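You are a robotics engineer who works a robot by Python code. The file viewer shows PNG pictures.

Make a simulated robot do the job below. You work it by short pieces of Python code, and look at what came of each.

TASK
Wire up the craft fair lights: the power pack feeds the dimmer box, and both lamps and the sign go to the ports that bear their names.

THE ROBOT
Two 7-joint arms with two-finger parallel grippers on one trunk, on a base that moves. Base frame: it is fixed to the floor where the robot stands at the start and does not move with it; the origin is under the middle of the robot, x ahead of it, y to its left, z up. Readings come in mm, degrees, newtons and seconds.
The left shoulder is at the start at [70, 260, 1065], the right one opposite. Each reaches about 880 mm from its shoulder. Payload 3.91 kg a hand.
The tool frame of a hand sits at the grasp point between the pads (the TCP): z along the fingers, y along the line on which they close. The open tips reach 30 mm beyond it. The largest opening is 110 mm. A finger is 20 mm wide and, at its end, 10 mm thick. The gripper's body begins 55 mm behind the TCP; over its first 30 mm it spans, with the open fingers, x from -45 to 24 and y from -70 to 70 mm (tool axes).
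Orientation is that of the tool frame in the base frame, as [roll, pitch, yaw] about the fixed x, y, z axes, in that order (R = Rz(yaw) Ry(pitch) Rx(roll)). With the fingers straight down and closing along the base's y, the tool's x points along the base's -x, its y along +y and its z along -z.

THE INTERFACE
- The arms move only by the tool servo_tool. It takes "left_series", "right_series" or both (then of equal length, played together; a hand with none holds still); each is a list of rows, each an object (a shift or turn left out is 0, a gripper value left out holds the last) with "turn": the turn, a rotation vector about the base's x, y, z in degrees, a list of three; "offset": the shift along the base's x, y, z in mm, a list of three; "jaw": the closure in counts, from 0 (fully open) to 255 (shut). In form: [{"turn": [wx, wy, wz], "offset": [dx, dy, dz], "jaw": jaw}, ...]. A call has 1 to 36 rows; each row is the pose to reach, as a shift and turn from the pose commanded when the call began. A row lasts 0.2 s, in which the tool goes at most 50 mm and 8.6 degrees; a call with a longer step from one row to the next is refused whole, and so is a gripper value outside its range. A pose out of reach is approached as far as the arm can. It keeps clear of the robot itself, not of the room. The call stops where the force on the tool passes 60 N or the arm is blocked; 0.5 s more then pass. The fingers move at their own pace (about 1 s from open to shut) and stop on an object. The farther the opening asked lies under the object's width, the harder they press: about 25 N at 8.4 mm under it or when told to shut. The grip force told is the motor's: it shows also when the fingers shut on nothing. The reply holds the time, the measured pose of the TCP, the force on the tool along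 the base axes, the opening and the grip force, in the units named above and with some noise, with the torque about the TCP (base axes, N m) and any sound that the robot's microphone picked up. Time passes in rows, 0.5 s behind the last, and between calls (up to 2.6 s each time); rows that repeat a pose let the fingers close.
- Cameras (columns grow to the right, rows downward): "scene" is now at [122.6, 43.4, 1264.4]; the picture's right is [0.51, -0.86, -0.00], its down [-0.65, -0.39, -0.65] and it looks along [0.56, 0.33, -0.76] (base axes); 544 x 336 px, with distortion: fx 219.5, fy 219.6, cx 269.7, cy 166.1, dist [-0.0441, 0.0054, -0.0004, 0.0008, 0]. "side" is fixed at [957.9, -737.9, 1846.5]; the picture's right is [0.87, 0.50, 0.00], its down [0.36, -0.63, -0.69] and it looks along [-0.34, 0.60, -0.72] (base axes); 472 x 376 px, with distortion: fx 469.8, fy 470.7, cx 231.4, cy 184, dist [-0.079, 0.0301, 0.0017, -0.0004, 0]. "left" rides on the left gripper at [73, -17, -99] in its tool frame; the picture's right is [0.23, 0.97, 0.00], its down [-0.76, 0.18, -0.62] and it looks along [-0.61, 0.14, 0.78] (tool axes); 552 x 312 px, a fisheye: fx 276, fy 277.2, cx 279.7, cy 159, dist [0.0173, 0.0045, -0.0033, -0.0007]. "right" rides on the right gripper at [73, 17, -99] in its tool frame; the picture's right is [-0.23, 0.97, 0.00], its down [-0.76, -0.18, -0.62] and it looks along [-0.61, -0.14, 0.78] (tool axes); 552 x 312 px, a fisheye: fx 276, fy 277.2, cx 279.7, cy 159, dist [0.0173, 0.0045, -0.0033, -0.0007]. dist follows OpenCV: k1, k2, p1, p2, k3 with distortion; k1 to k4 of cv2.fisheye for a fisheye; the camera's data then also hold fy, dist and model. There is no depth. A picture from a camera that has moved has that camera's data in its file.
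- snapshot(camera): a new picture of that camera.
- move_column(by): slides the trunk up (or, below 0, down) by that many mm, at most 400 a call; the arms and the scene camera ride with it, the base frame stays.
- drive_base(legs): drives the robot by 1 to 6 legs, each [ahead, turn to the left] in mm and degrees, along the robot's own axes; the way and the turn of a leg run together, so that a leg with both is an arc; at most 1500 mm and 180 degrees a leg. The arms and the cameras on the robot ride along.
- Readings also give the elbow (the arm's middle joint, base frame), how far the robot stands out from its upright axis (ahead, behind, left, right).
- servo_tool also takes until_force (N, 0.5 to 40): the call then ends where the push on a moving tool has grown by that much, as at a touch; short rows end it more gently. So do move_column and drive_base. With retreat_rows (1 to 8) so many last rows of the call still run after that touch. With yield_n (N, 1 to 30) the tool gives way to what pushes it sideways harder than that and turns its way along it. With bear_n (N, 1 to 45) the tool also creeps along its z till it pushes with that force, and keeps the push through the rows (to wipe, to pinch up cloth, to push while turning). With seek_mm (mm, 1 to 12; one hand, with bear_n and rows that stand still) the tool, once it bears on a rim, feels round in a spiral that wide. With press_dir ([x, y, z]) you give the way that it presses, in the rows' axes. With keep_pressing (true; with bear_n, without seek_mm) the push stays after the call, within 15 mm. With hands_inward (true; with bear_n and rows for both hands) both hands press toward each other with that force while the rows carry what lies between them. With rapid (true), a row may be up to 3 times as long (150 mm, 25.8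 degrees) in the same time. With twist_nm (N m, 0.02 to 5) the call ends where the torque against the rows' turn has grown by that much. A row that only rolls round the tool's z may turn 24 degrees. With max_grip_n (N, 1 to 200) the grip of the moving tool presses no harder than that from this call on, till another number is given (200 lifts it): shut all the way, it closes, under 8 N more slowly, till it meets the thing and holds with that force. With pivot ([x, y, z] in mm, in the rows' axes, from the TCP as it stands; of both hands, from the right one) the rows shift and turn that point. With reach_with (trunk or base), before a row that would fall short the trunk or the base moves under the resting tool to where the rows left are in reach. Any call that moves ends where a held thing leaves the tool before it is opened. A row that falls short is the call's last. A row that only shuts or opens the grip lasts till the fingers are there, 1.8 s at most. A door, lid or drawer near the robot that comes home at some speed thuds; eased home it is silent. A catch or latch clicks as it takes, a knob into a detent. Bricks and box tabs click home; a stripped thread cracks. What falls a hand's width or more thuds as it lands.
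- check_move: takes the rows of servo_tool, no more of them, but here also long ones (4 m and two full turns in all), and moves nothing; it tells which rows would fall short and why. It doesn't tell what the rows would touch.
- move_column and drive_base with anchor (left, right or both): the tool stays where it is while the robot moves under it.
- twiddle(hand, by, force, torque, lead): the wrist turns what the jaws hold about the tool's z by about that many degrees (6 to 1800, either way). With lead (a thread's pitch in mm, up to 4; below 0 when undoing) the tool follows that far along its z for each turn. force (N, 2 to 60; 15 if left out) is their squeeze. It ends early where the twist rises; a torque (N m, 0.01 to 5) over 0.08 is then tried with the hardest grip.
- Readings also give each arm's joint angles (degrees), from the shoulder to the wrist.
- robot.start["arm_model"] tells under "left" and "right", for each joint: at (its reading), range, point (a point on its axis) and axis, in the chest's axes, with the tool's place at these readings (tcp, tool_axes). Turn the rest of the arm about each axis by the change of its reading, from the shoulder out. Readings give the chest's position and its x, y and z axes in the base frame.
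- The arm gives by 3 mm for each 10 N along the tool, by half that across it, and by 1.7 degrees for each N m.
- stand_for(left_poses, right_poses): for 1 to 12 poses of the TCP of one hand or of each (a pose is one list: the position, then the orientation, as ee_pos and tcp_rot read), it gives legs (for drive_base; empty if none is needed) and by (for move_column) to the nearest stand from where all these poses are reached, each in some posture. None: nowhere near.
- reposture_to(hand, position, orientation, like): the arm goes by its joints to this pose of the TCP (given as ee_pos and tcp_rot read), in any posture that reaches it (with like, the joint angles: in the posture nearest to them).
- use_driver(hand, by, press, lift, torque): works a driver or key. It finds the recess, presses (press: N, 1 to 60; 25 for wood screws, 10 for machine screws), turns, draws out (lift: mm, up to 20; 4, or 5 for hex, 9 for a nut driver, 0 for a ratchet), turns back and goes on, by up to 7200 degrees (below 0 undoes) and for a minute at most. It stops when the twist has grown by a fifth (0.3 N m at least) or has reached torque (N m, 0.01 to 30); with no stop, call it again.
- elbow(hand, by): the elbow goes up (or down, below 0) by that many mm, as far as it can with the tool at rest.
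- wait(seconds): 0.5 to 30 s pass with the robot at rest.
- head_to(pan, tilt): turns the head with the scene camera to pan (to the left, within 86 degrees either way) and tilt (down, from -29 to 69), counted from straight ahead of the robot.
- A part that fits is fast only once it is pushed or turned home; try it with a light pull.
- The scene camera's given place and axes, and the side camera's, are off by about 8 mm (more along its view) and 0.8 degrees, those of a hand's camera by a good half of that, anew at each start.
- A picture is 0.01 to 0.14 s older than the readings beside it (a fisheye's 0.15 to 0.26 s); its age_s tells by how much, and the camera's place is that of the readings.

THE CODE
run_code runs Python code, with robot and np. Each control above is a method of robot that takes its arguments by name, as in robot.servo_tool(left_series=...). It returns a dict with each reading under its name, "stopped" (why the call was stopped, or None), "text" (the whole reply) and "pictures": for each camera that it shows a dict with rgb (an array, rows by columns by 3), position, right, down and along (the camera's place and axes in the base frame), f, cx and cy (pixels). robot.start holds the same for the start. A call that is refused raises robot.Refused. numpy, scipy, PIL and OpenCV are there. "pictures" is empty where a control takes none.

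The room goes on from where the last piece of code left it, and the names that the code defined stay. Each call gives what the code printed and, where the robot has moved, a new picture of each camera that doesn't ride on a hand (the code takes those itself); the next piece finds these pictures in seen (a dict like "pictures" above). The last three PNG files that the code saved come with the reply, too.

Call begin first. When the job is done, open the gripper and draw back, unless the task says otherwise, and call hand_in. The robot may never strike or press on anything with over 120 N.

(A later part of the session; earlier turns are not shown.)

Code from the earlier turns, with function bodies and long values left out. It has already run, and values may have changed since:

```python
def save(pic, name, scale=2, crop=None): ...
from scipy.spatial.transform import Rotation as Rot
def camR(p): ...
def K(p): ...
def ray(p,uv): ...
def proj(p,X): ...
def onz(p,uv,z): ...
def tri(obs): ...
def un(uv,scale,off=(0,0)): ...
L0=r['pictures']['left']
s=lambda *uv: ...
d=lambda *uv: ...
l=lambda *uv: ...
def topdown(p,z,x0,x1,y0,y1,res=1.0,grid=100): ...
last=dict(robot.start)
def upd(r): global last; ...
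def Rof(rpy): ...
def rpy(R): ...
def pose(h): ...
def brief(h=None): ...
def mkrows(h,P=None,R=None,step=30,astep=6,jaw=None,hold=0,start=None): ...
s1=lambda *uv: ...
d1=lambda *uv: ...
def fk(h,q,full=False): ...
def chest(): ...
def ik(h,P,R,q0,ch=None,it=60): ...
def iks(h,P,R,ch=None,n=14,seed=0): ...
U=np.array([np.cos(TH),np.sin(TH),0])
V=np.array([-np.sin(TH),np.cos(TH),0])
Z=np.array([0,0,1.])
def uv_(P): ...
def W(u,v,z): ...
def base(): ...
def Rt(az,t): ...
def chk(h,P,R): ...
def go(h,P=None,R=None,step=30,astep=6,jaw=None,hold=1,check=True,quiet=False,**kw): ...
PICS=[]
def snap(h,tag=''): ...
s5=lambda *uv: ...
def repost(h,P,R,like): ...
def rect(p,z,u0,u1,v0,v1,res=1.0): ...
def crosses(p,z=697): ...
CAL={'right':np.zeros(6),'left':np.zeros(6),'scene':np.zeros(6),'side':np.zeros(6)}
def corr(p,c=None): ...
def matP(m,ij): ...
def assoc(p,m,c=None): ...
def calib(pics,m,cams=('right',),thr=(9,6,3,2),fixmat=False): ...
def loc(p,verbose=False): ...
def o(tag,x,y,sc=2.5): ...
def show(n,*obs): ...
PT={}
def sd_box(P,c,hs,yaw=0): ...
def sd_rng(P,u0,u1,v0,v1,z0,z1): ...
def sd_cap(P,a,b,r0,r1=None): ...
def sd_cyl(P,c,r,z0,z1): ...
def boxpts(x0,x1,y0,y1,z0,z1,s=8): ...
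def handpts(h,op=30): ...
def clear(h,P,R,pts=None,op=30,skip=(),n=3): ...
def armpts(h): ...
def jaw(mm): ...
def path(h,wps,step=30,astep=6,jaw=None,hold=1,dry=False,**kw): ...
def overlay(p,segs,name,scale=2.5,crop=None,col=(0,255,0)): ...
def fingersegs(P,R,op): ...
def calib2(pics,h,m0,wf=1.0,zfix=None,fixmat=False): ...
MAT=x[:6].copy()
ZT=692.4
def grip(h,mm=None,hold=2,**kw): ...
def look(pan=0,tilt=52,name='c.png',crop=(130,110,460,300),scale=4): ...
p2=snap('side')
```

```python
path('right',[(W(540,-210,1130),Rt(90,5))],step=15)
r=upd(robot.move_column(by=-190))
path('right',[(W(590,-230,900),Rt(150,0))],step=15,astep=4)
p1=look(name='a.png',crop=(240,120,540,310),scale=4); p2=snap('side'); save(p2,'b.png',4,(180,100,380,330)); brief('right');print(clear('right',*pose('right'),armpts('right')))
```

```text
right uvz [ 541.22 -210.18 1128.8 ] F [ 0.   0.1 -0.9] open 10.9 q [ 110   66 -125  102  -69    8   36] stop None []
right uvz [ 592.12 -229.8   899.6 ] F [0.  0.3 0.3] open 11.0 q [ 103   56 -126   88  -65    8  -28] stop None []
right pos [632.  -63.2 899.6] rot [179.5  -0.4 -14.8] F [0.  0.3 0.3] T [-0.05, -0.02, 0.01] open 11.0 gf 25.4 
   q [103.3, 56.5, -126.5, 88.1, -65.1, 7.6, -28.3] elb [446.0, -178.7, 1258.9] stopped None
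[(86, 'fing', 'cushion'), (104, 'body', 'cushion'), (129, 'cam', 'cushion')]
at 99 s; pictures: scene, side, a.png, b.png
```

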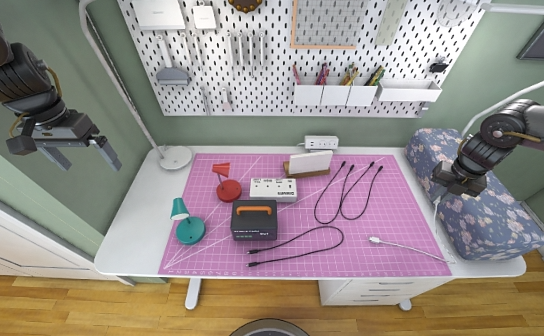

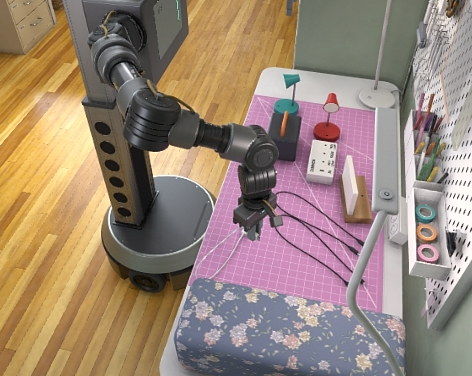

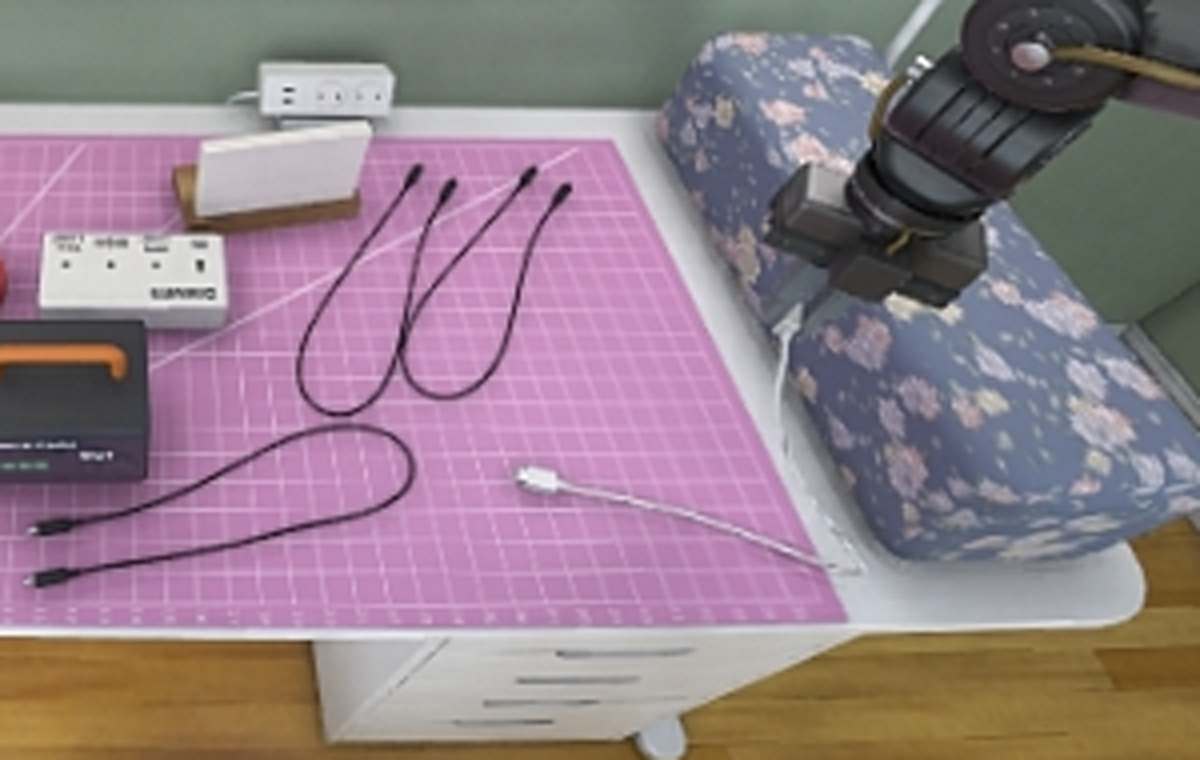

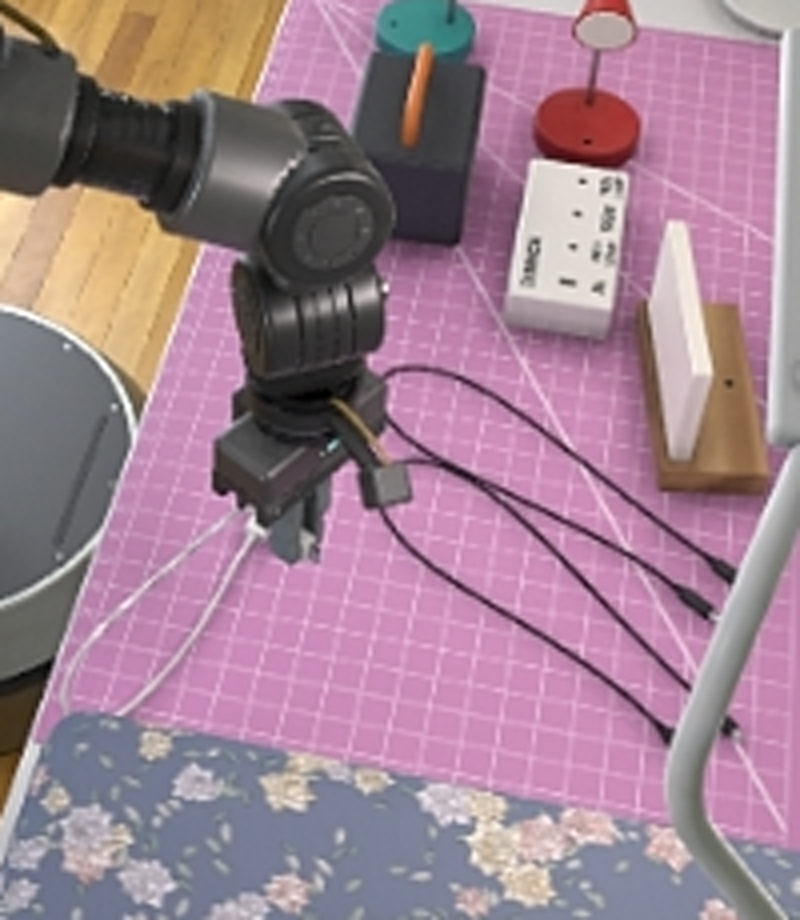

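```python
path('right',[(W(625,-185,800),Rt(210,0)),(W(625,-185,730),Rt(210,0))],step=15,astep=5)
p=snap('right','wset'); save(p,'b.png',2.5)
grip('right',34,hold=3)
path('right',[(W(625,-185,800),None)],step=15,hold=2)
p=snap('right','wset2'); save(p,'c.png',2.5)
p1=look(name='a.png',crop=(240,120,540,310),scale=4)
```

```text
right uvz [ 622.31 -184.93  730.3 ] F [ 0.3  0.4 -0.5] open 11.0 q [  76   41 -122   65  -48    7  -90] stop None []
right open 34.2 gf 0.0 F [0.7 0.1 0.3] stop None
right uvz [ 628.58 -184.8   801.3 ] F [-0.9 -0.8  0.1] open 34.2 q [  85   46 -121   74  -56    6  -89] stop None []
at 106 s; pictures: scene, side, b.png, c.png, a.png
```

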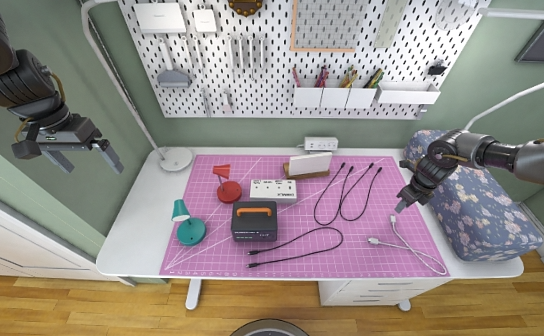

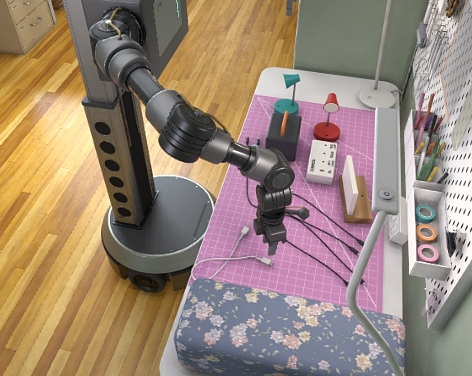

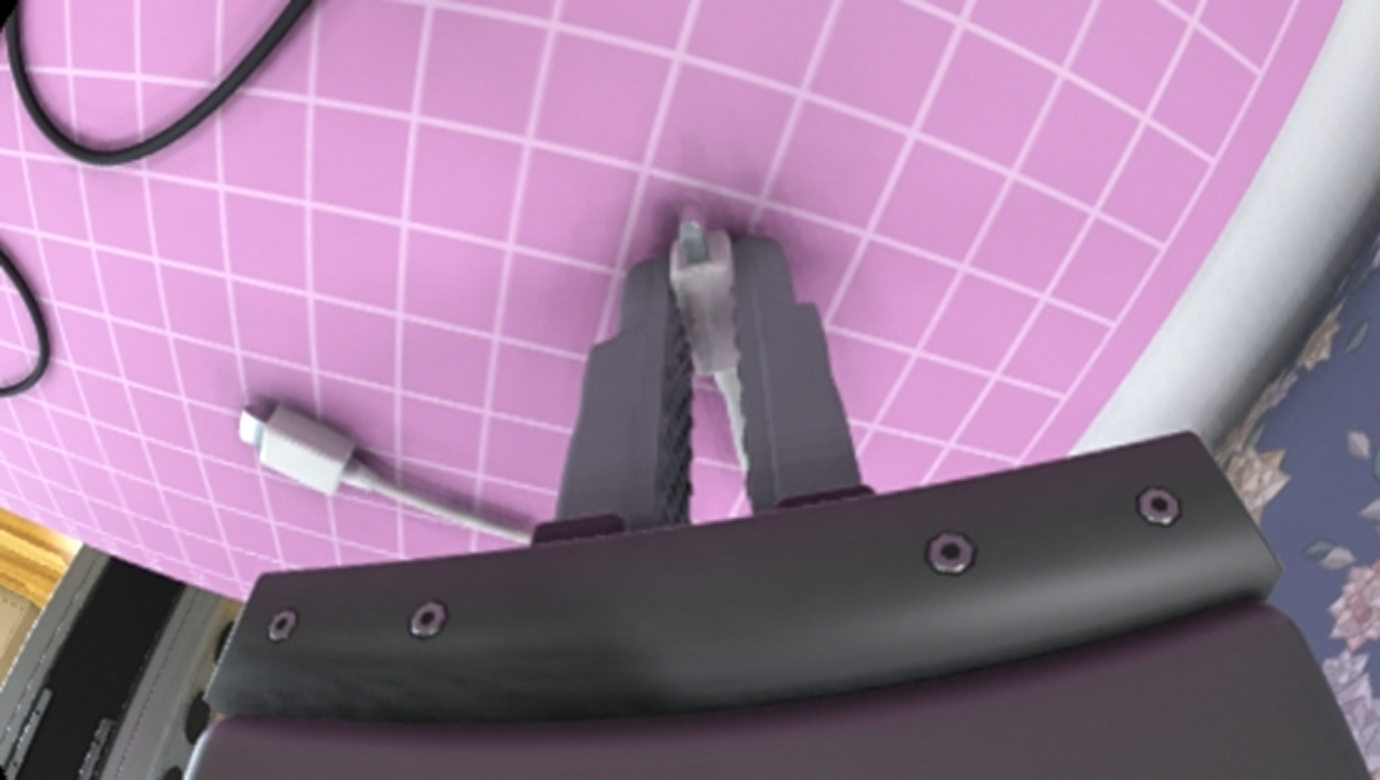

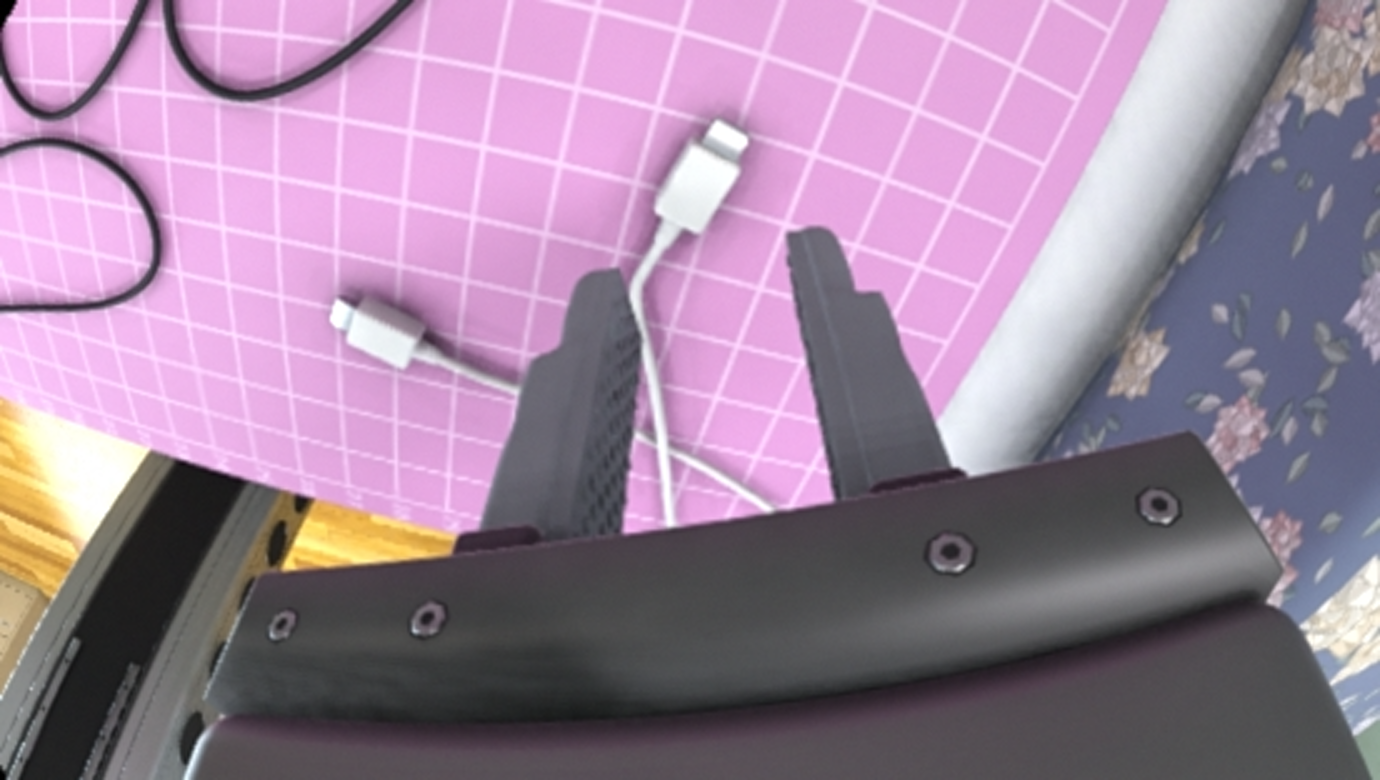

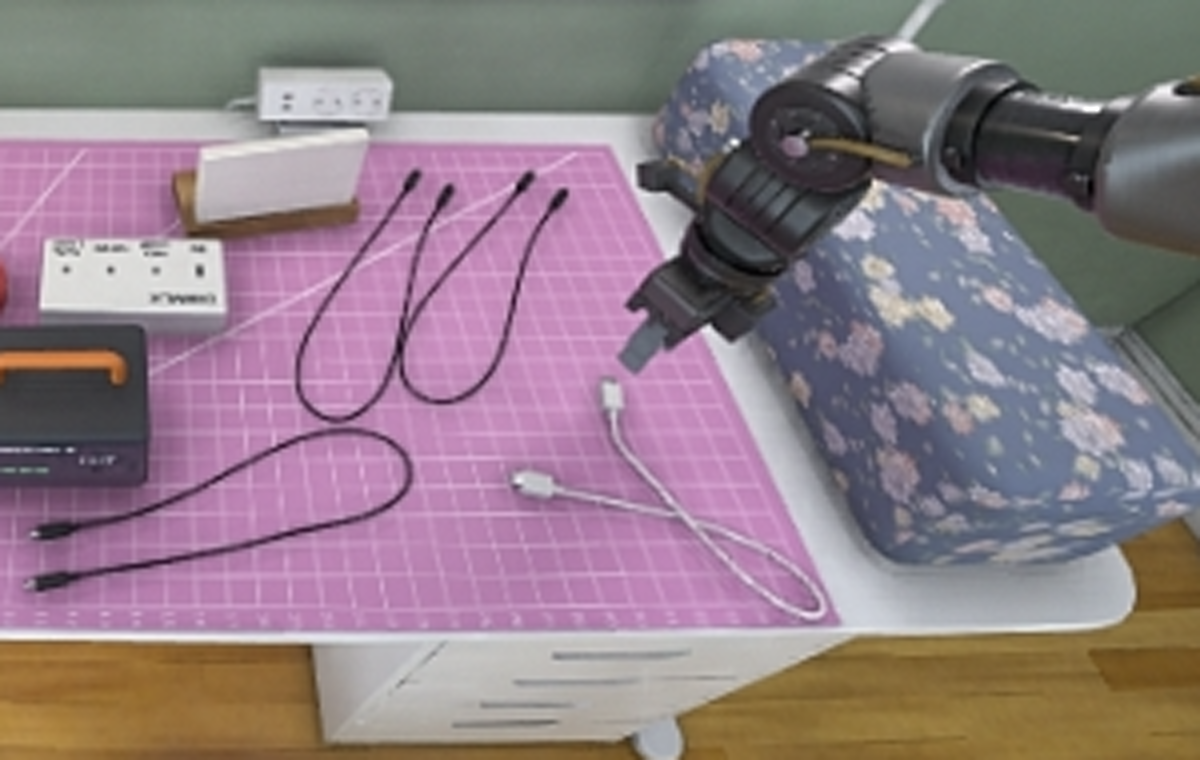

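```python
path('right',[(W(600,-150,930),Rt(215,-30))],step=25)
brief('left'); print(uv_(pose('left')[0]))
for P,R in [(W(600,500,1020),Rt(160,-45)),(W(470,480,880),Rt(130,-45)),(W(850,330,900),Rt(150,-50))]:
    print(uv_(P))
    for o_ in iks('left',P,R,n=12): print('   ',o_[0].round().astype(int),round(o_[1]),uv_(o_[2][3]),clear('left',P,R,o_[2],op=110,n=2))
```

```text
right uvz [ 597.57 -149.53  928.5 ] F [-0.2  0.5 -0.2] open 34.2 q [  93   72 -111  109  -43   -5  -92] stop None []
left pos [ 332.2  790.9 1097.9] rot [ 179.9   -0.1 -163.9] F [0.3 0.6 0.1] T [0.02, -0.04, 0.03] open 110.1 gf 0.0 
   q [130.1, 54.0, -122.4, 114.1, -82.2, 21.0, 145.0] elb [107.9, 883.7, 1379.2] stopped None
[ 531.48  673.36 1097.9 ]
[ 600.  500. 1020.]
    [ 91  51 -93 133 -62 -40 -38] 11 [ 407.96  804.91 1234.52] [(67, 'elbow', 'lwall'), (87, 'upper', 'lwall')]
    [-58 141  36 133 -24 -41 -39] 6 [ 420.27  753.46 1372.95] [(86, 'elbow', 'lwall'), (106, 'upper', 'lwall')]
    [  23    5  -11  133   39 -114  141] 1 [322.03 556.4  897.68] [(134, 'fing', 'tealshade'), (145, 'elbow', 'table')]
[470. 480. 880.]
    [  33   63  -63  135  -33  -34 -108] 9 [ 263.36  853.08 1075.23] [(27, 'fing', 'tealshade'), (72, 'fing', 'tealstem')]
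    [  16   56  -37  135  -49  -33 -107] 9 [ 232.86  830.8  1021.18] [(27, 'fing', 'tealshade'), (72, 'fing', 'tealstem')]
[850. 330. 900.]
    [ 73  14 -91  58 -26 -17 -90] 37 [ 506.72  590.54 1125.81] [(77, 'body', 'redshade'), (84, 'fing', 'panel')]
    [  64   13  -68   57  -32  -25 -109] 36 [ 490.39  585.62 1079.94] [(77, 'body', 'redshade'), (84, 'fing', 'panel')]
at 108 s; pictures: scene, side
```

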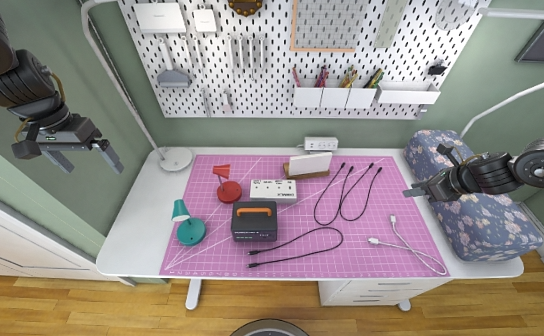

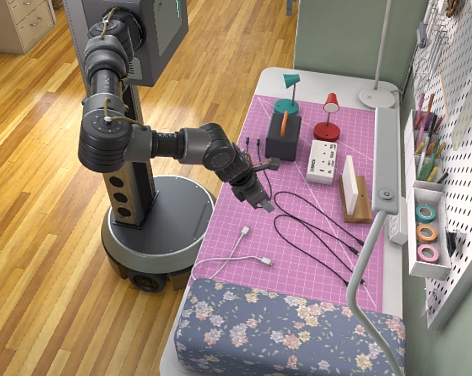

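```python
r=repost('left',W(600,480,1030),Rt(150,-40),[95,48,-98,130,-62,-30,-45])
r=upd(robot.wait(seconds=0.6)); snap('left','l0')
def visit(h,P,R,tag,mind=25,op=110,**kw):
    q,e,m,pts=ik(h,P,R,last[h+'_joint angles']); c=clear(h,P,R,pts,op=op,n=2)
    if c[0][0]<mind: raise Exception(('near',c))
    path(h,[(P,R)],hold=3,**kw); p=snap(h,tag); print('   now',clear(h,*pose(h),armpts(h),op=op,n=2)); return p
p=visit('left',W(820,330,930),Rt(150,-45),'l1'); save(p,'a.png',2.5)
p=visit('left',W(680,250,920),Rt(120,-30),'l2')
p=visit('left',W(560,100,830),Rt(100,-45),'l3'); save(p,'b.png',2.5)
p=visit('left',W(520,130,800),Rt(80,-20),'l4'); save(p,'c.png',2.5)
```

```text
left uvz [ 599.65  479.49 1030.4 ] q [ 97  49 -98 130 -57 -28 -47] elbow [ 416.04  798.56 1262.  ] stop None
left uvz [820.07 329.84 930.5 ] F [-1.2 -0.5 -0.2] open 110.1 q [ 80  16 -98  68 -33 -19 -77] stop None []
   now [(93, 'body', 'redshade'), (107, 'fing', 'panel')]
left uvz [680.12 251.39 918.2 ] F [-0.3  1.2  0.6] open 110.1 q [  86   11 -102   82  -48   -7  -82] stop None []
   now [(87, 'fing', 'handle'), (99, 'fing', 'pack')]
left uvz [559.69  98.93 830.5 ] F [ 1.6  0.8 -0.3] open 110.1 q [  70    0 -106   82  -25  -13 -102] stop None []
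   now [(69, 'body', 'handle'), (78, 'wrist', 'handle')]
left uvz [519.91 129.47 800.3 ] F [ 0.8  0.1 -1.1] open 110.1 q [  79  -11 -115   76  -46    0 -103] stop None []
   now [(75, 'body', 'pack'), (76, 'fing', 'table')]
at 121 s; pictures: scene, side, a.png, b.png, c.png
```

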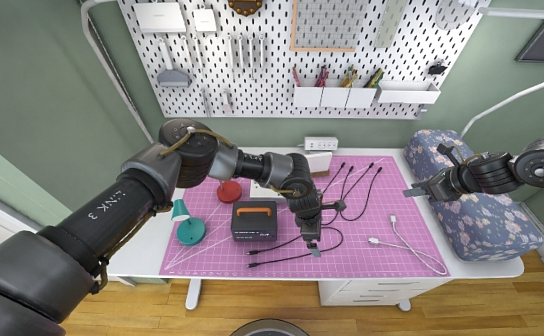

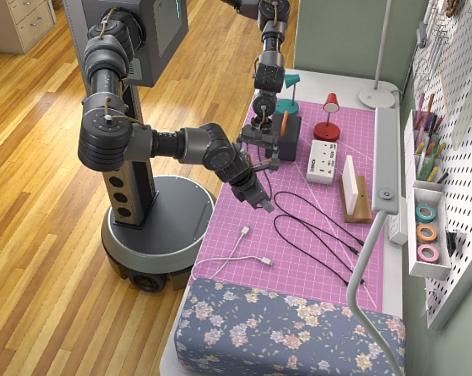

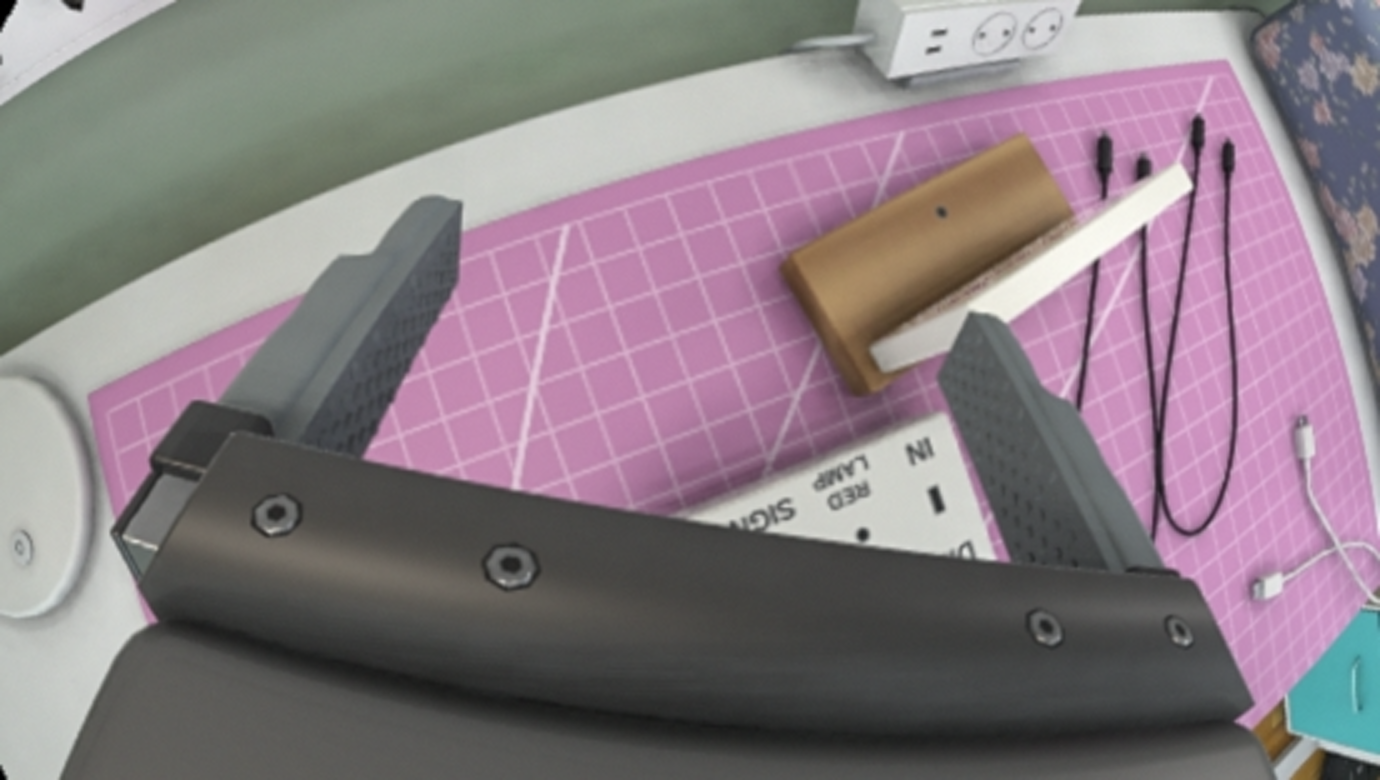

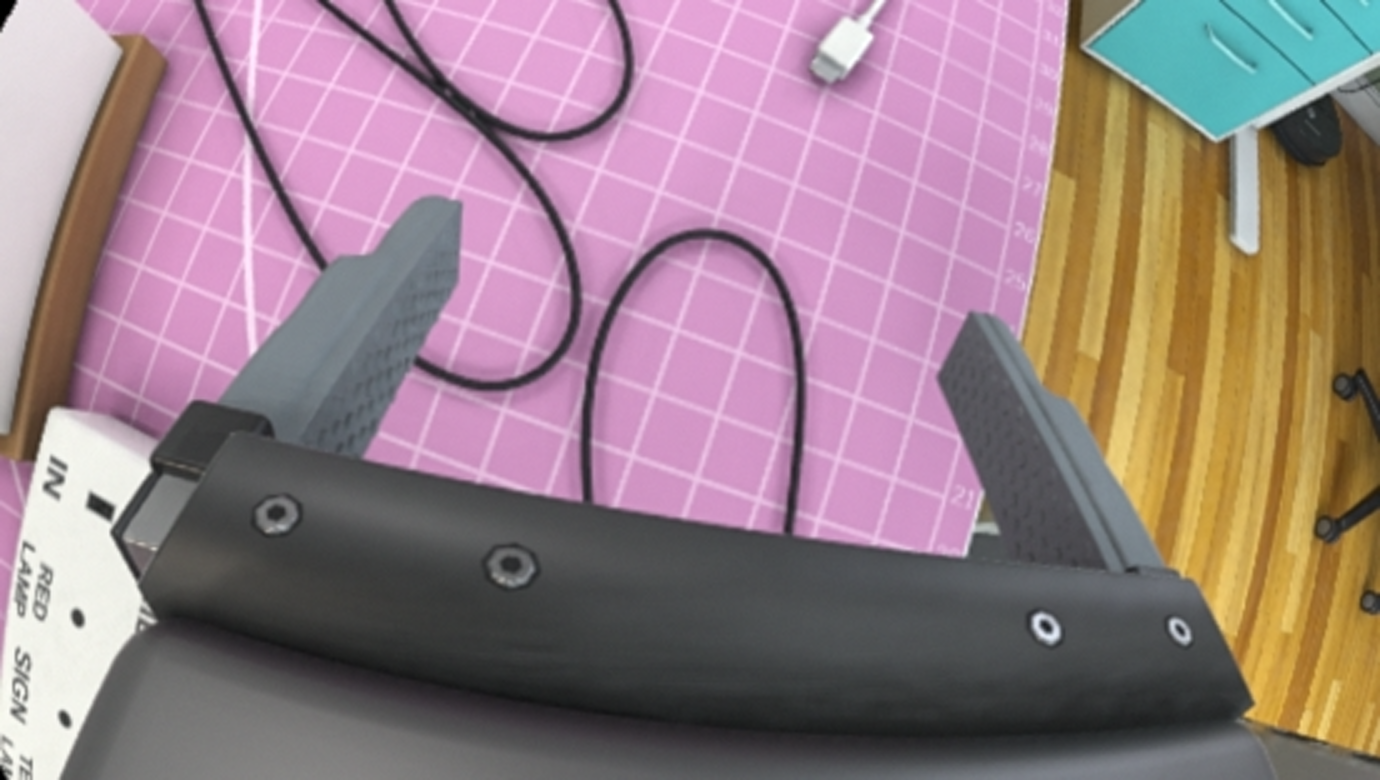

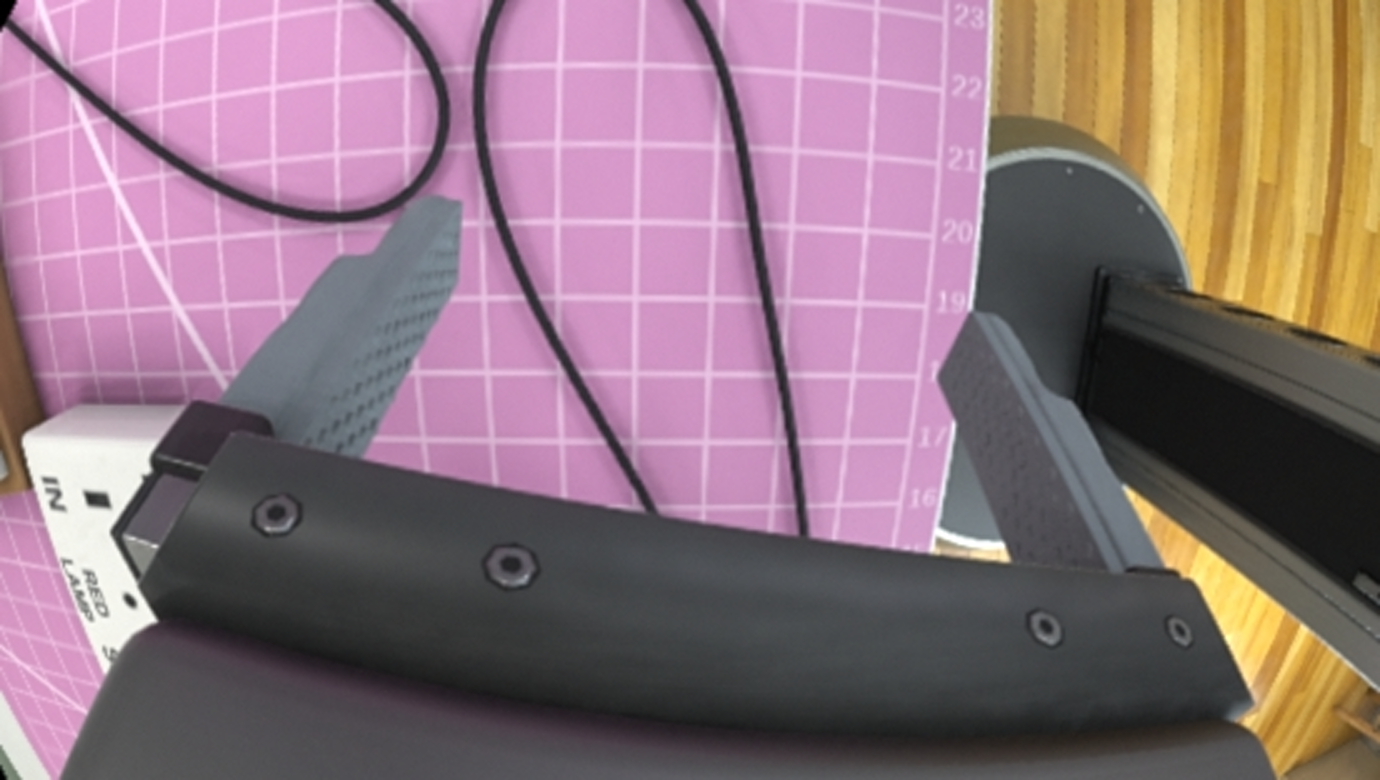

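```python
p=visit('left',W(480,250,900),Rt(90,-30),'l5a')
p=visit('left',W(460,470,900),Rt(130,-40),'l5'); save(p,'a.png',2.5)
lp=[p for p in PICS if p['cam']=='left']
L0['cam']='left'; L0['tag']='L0'; L0['tcp']=(np.array(robot.start['left_ee_pos']),Rof(robot.start['left_tcp_rot'])); lp.append(L0)
for p in lp: loc(p,True)
x=calib2(lp,'left',MAT,fixmat=True); CAL['left']=x[6:12].copy()
for p in lp: p.pop('loc',None); p.pop('ij',None); loc(p,True)
T={p['tag']:p for p in PICS}
overlay(corr(T['l4']),fingersegs(*T['l4']['tcp'],110),'b.png',4,(90,50,440,220))
show('sign',o('sign',763,343),o('far',159,520),o('l1',941,212))
show('IN',o('dimmer',852,304),o('l1',937,499),o('l3',100,505),o('l4',97,499))
```

```text
left uvz [481.68 249.45 900.  ] F [ 0.5  0.1 -0.1] open 110.1 q [  86   16 -107  116  -45  -15  -88] stop None []
   now [(54, 'fing', 'handle'), (75, 'fing', 'pack')]
left uvz [458.14 474.01 899.9 ] F [-0.4  1.4  0. ] open 110.1 q [  72   61 -108  140  -26  -39  -94] stop None []
   now [(45, 'fing', 'tealshade'), (89, 'fing', 'tealstem')]
l0 64 dpos uvz [ 1.33  1.37 -5.38] drot [ 0.31 -0.24 -0.06]
l1 62 dpos uvz [ 1.49  1.76 -3.83] drot [0.15 0.01 0.01]
l2 138 dpos uvz [ 2.23  4.15 -3.99] drot [ 0.49  0.05 -0.  ]
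l3 86 dpos uvz [ 2.13  1.51 -4.36] drot [ 0.37 -0.02  0.09]
l4 73 dpos uvz [ 4.4   1.5  -3.82] drot [ 0.3  -0.   -0.06]
l5a 76 dpos uvz [ 4.17  2.22 -3.63] drot [ 0.31  0.04 -0.  ]
l5 99 dpos uvz [ 2.83  3.21 -3.82] drot [ 0.29 -0.    0.  ]
L0 112 dpos uvz [ 3.51 -4.12 -2.08] drot [ 0.41 -0.19 -0.01]
mat [689.95 112.68   0.53 692.34  25.35  25.28] cal [-4.28  1.15  3.96  0.44 -0.01  0.01] rms delta [0.52 0.36 0.37 0.04 0.07 0.04] cost 106.89687159535757 1362
fing []
l0 64 dpos uvz [ 0.34 -0.2  -1.25] drot [ 0.05 -0.01 -0.04]
l1 62 dpos uvz [-0.14 -0.97  0.3 ] drot [-0.08  0.09  0.03]
l2 138 dpos uvz [0.31 0.54 0.17] drot [ 0.1   0.06 -0.01]
l3 86 dpos uvz [-1.06 -0.07  0.16] drot [ 0.   -0.    0.09]
l4 73 dpos uvz [ 0.43 -0.82 -0.11] drot [-0.09 -0.01 -0.08]
l5a 76 dpos uvz [0.41 0.34 0.32] drot [-0.02  0.01 -0.01]
l5 99 dpos uvz [0.58 0.4  0.17] drot [0.04 0.02 0.02]
L0 112 dpos uvz [0.63 0.12 0.39] drot [ 0.01 -0.16 -0.01]
sign [881.5  125.96 720.03] [0.3, 0.7, 0.5]
IN [739.11 199.35 732.72] [0.2, 0.1, 0.4, 0.1]
at 126 s; pictures: scene, side, a.png, b.png
```

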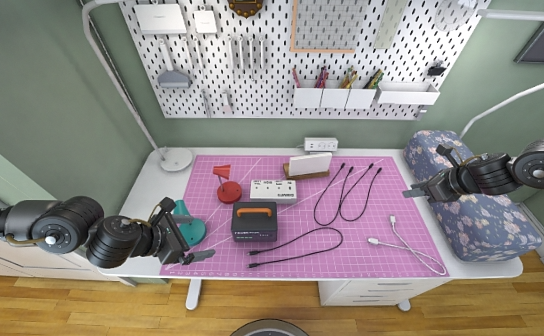

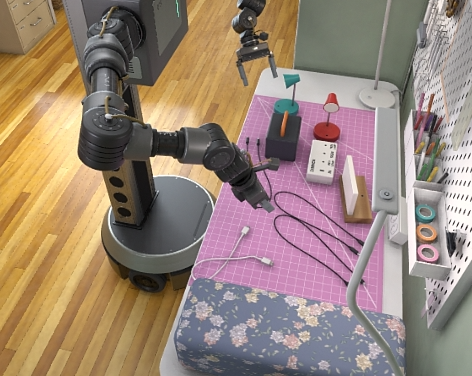

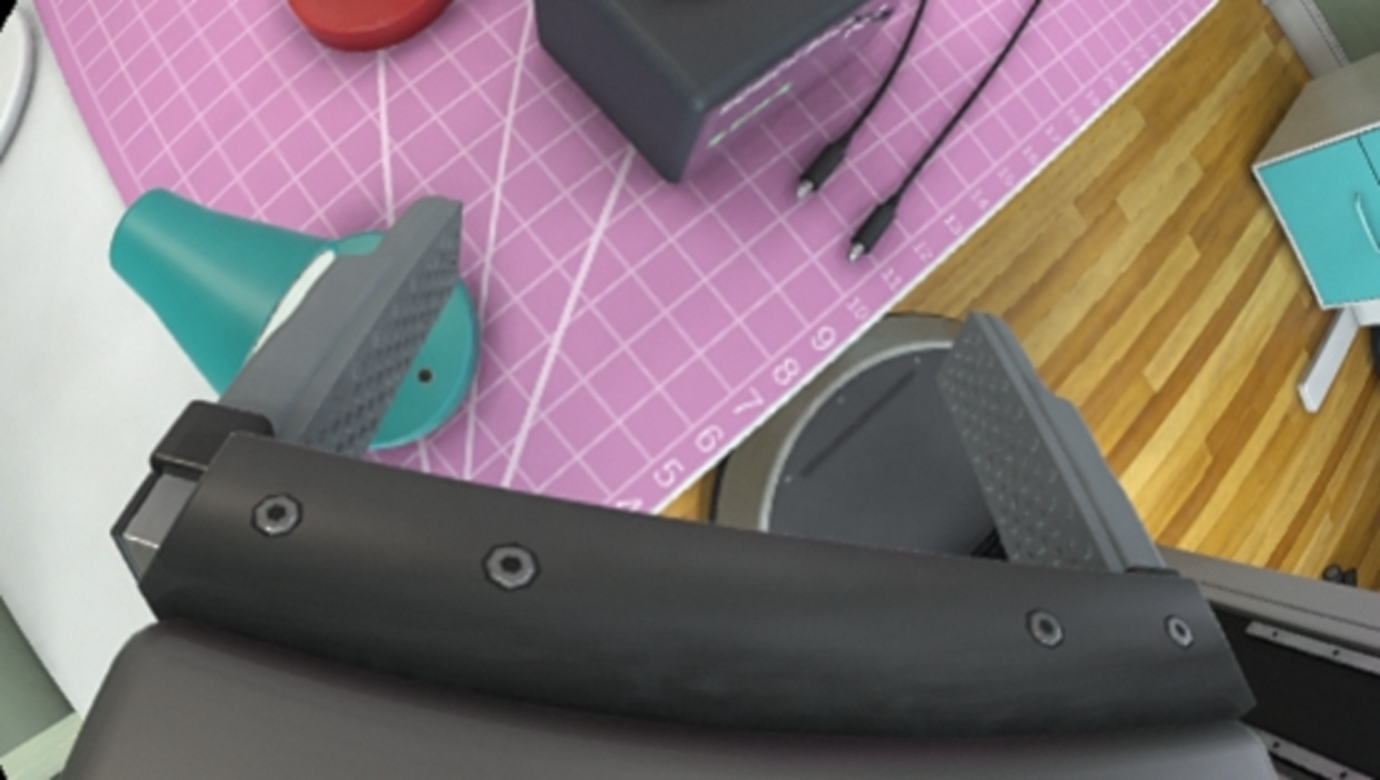

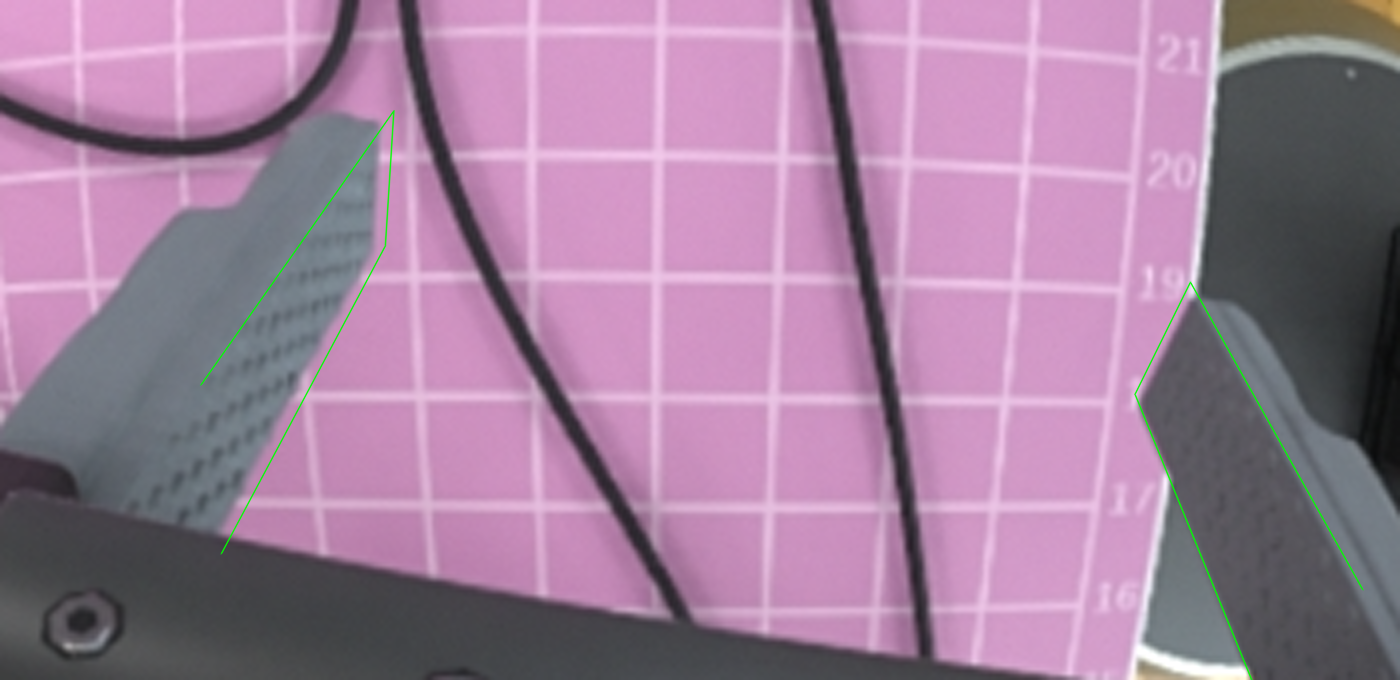

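```python
PT['teal']=show('teal',o('ov',172,553),o('dimmer',192,580),o('packfront',296,120),o('l5',425,376),(loc(L0),un((1212,89),2.5)))
PT['sign']=show('sign',o('sign',763,343),o('far',159,520),o('l1',941,212))
def dirv(az): a=np.radians(az); return np.cos(a)*U+np.sin(a)*V
def pickpose(F,az,al,c=1.0,marg=3.0):
    R=Rt(az,al); d=dirv(az); ac=20*np.cos(np.radians(al))+marg
    corner=np.array(F,float)-ac*d; corner[2]=ZT+c
    P=corner-R@np.array([10,0,30.]); return P,R,R.T@(F-P),R.T@d
def inspose(H,psi,al,Ft,gap=0):
    R=Rt(psi+180,-(90-al)); return H+gap*Z-R@Ft,R
def stand(u,v,hd,z):
    return W(u,v,z),Rot.from_euler('z',15.5+hd,degrees=True).as_matrix()
Q0=np.array([70,30,-100,95,-30,-20,-80.])
def best(h,P,R,ch,skip=(),op=12,q0s=None):
    res=[]
    for q7 in (q0s or (-90,60)):
        q0=Q0.copy(); q0[6]=q7
        q,e,m,pts=ik(h,P,R,q0,ch,it=40)
        if e<2: res.append((round(m),q.round().astype(int).tolist(),clear(h,P,R,pts,op=op,skip=skip,n=2)))
    return max(res) if res else None
for al in (25,35,45):
    _,_,Ft,dt=pickpose(W(500,0,ZT+5.6),0,al); print('alpha',al,Ft,dt)
    for n,h,psis,sk in [('teal','right',(20,45,70),'tealbase'),('red','right',(60,75,90),'redbase'),('TEAL','right',(45,60,75,90),'dimmer'),('RED','right',(45,60,75,90),'dimmer'),('sign','left',(-100,-105,-110,-115),'signbase')]:
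        for psi in psis:
            P,R=inspose(PT[n],psi,al,Ft)
            print('  ',n,psi,clear(h,P,R,op=12,skip=[('fing',sk),('fing','table')],n=3))
```

```text
teal [529.55 543.73 714.87] [1.4, 0.9, 0.5, 0.4, 0.3]
sign [881.5  125.96 720.03] [0.3, 0.7, 0.5]
alpha 25 [-11.09   0.    34.76] [-0.91  0.    0.42]
   teal 20 [(30, 'body', 'table'), (48, 'fing', 'tealstem'), (52, 'wrist', 'table')]
   teal 45 [(29, 'body', 'pack'), (30, 'body', 'table'), (42, 'fing', 'tealstem')]
   teal 70 [(-12, 'body', 'pack'), (0, 'wrist', 'pack'), (30, 'body', 'handle')]
   red 60 [(-35, 'body', 'pack'), (-33, 'wrist', 'pack'), (-10, 'body', 'dimmer')]
   red 75 [(-10, 'body', 'dimmer'), (-5, 'body', 'pack'), (5, 'fing', 'dimmer')]
   red 90 [(-10, 'body', 'dimmer'), (6, 'fing', 'dimmer'), (12, 'wrist', 'dimmer')]
   TEAL 45 [(-41, 'body', 'pack'), (-23, 'wrist', 'pack'), (1, 'body', 'handle')]
   TEAL 60 [(-19, 'body', 'pack'), (4, 'wrist', 'pack'), (7, 'body', 'dimmer')]
   TEAL 75 [(2, 'body', 'pack'), (7, 'body', 'dimmer'), (29, 'wrist', 'dimmer')]
   TEAL 90 [(7, 'body', 'dimmer'), (9, 'body', 'panel'), (23, 'wrist', 'panel')]
   RED 45 [(10, 'body', 'pack'), (16, 'body', 'dimmer'), (47, 'body', 'table')]
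   RED 60 [(14, 'body', 'dimmer'), (33, 'body', 'pack'), (47, 'body', 'table')]
   RED 75 [(18, 'body', 'dimmer'), (26, 'body', 'panel'), (38, 'body', 'signbase')]
   RED 90 [(4, 'body', 'panel'), (21, 'body', 'signbase'), (27, 'body', 'dimmer')]
   sign -100 [(2, 'body', 'panel'), (10, 'body', 'signbase'), (27, 'fing', 'panel')]
   sign -105 [(10, 'body', 'panel'), (11, 'body', 'signbase'), (24, 'wrist', 'pegboard')]
   sign -110 [(10, 'wrist', 'pegboard'), (12, 'body', 'signbase'), (19, 'body', 'panel')]
   sign -115 [(-2, 'wrist', 'pegboard'), (8, 'wrist', 'wall'), (14, 'body', 'signbase')]
alpha 35 [-8.52 -0.   37.35] [-0.82  0.    0.57]
   teal 20 [(46, 'body', 'table'), (48, 'fing', 'tealstem'), (52, 'cam', 'tealshade')]
   teal 45 [(29, 'body', 'pack'), (42, 'fing', 'tealstem'), (46, 'body', 'table')]
   teal 70 [(-11, 'body', 'pack'), (3, 'wrist', 'pack'), (30, 'body', 'handle')]
   red 60 [(-29, 'body', 'pack'), (-12, 'wrist', 'pack'), (5, 'body', 'dimmer')]
   red 75 [(-5, 'body', 'pack'), (5, 'body', 'dimmer'), (11, 'fing', 'dimmer')]
   red 90 [(5, 'body', 'dimmer'), (13, 'fing', 'dimmer'), (24, 'body', 'pack')]
   TEAL 45 [(-28, 'body', 'pack'), (-8, 'wrist', 'pack'), (0, 'body', 'handle')]
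   TEAL 60 [(-19, 'body', 'pack'), (10, 'wrist', 'pack'), (23, 'body', 'dimmer')]
   TEAL 75 [(2, 'body', 'pack'), (23, 'body', 'dimmer'), (33, 'body', 'panel')]
   TEAL 90 [(9, 'body', 'panel'), (23, 'body', 'dimmer'), (24, 'wrist', 'panel')]
   RED 45 [(8, 'body', 'pack'), (27, 'body', 'dimmer'), (51, 'body', 'handle')]
   RED 60 [(27, 'body', 'dimmer'), (30, 'body', 'pack'), (44, 'body', 'panel')]
   RED 75 [(22, 'body', 'panel'), (29, 'body', 'dimmer'), (49, 'body', 'signbase')]
   RED 90 [(2, 'body', 'panel'), (36, 'body', 'dimmer'), (37, 'body', 'signbase')]
   sign -100 [(-2, 'body', 'panel'), (25, 'body', 'signbase'), (27, 'fing', 'panel')]
   sign -105 [(5, 'body', 'panel'), (20, 'wrist', 'pegboard'), (25, 'body', 'signbase')]
   sign -110 [(5, 'wrist', 'pegboard'), (12, 'body', 'panel'), (26, 'body', 'signbase')]
   sign -115 [(-10, 'wrist', 'pegboard'), (15, 'wrist', 'wall'), (20, 'body', 'panel')]
alpha 45 [-5.37  0.   38.87] [-0.71  0.    0.71]
   teal 20 [(33, 'cam', 'tealshade'), (48, 'fing', 'tealstem'), (57, 'body', 'tealshade')]
   teal 45 [(29, 'body', 'pack'), (30, 'cam', 'tealshade'), (42, 'fing', 'tealstem')]
   teal 70 [(-4, 'body', 'pack'), (17, 'wrist', 'pack'), (23, 'cam', 'tealshade')]
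   red 60 [(-21, 'body', 'pack'), (7, 'wrist', 'pack'), (14, 'fing', 'dimmer')]
   red 75 [(-4, 'body', 'pack'), (16, 'fing', 'dimmer'), (21, 'body', 'dimmer')]
   red 90 [(19, 'fing', 'dimmer'), (21, 'body', 'dimmer'), (24, 'body', 'pack')]
   TEAL 45 [(-21, 'body', 'pack'), (0, 'body', 'handle'), (11, 'wrist', 'pack')]
   TEAL 60 [(-16, 'body', 'pack'), (24, 'body', 'handle'), (24, 'wrist', 'pack')]
   TEAL 75 [(2, 'body', 'pack'), (33, 'body', 'panel'), (38, 'body', 'dimmer')]
   TEAL 90 [(9, 'body', 'panel'), (25, 'body', 'pack'), (33, 'wrist', 'panel')]
   RED 45 [(9, 'body', 'pack'), (41, 'body', 'dimmer'), (51, 'body', 'handle')]
   RED 60 [(29, 'body', 'pack'), (37, 'body', 'panel'), (40, 'body', 'dimmer')]
   RED 75 [(17, 'body', 'panel'), (41, 'body', 'dimmer'), (47, 'body', 'pack')]
   RED 90 [(1, 'body', 'panel'), (40, 'wrist', 'panel'), (46, 'body', 'dimmer')]
   sign -100 [(-6, 'body', 'panel'), (27, 'fing', 'panel'), (34, 'cam', 'bins')]
   sign -105 [(0, 'body', 'panel'), (26, 'wrist', 'pegboard'), (27, 'fing', 'panel')]
   sign -110 [(6, 'body', 'panel'), (13, 'wrist', 'pegboard'), (27, 'fing', 'panel')]
   sign -115 [(0, 'wrist', 'pegboard'), (13, 'body', 'panel'), (24, 'body', 'pegboard')]
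at 126 s; pictures: none, as the robot has not moved
```

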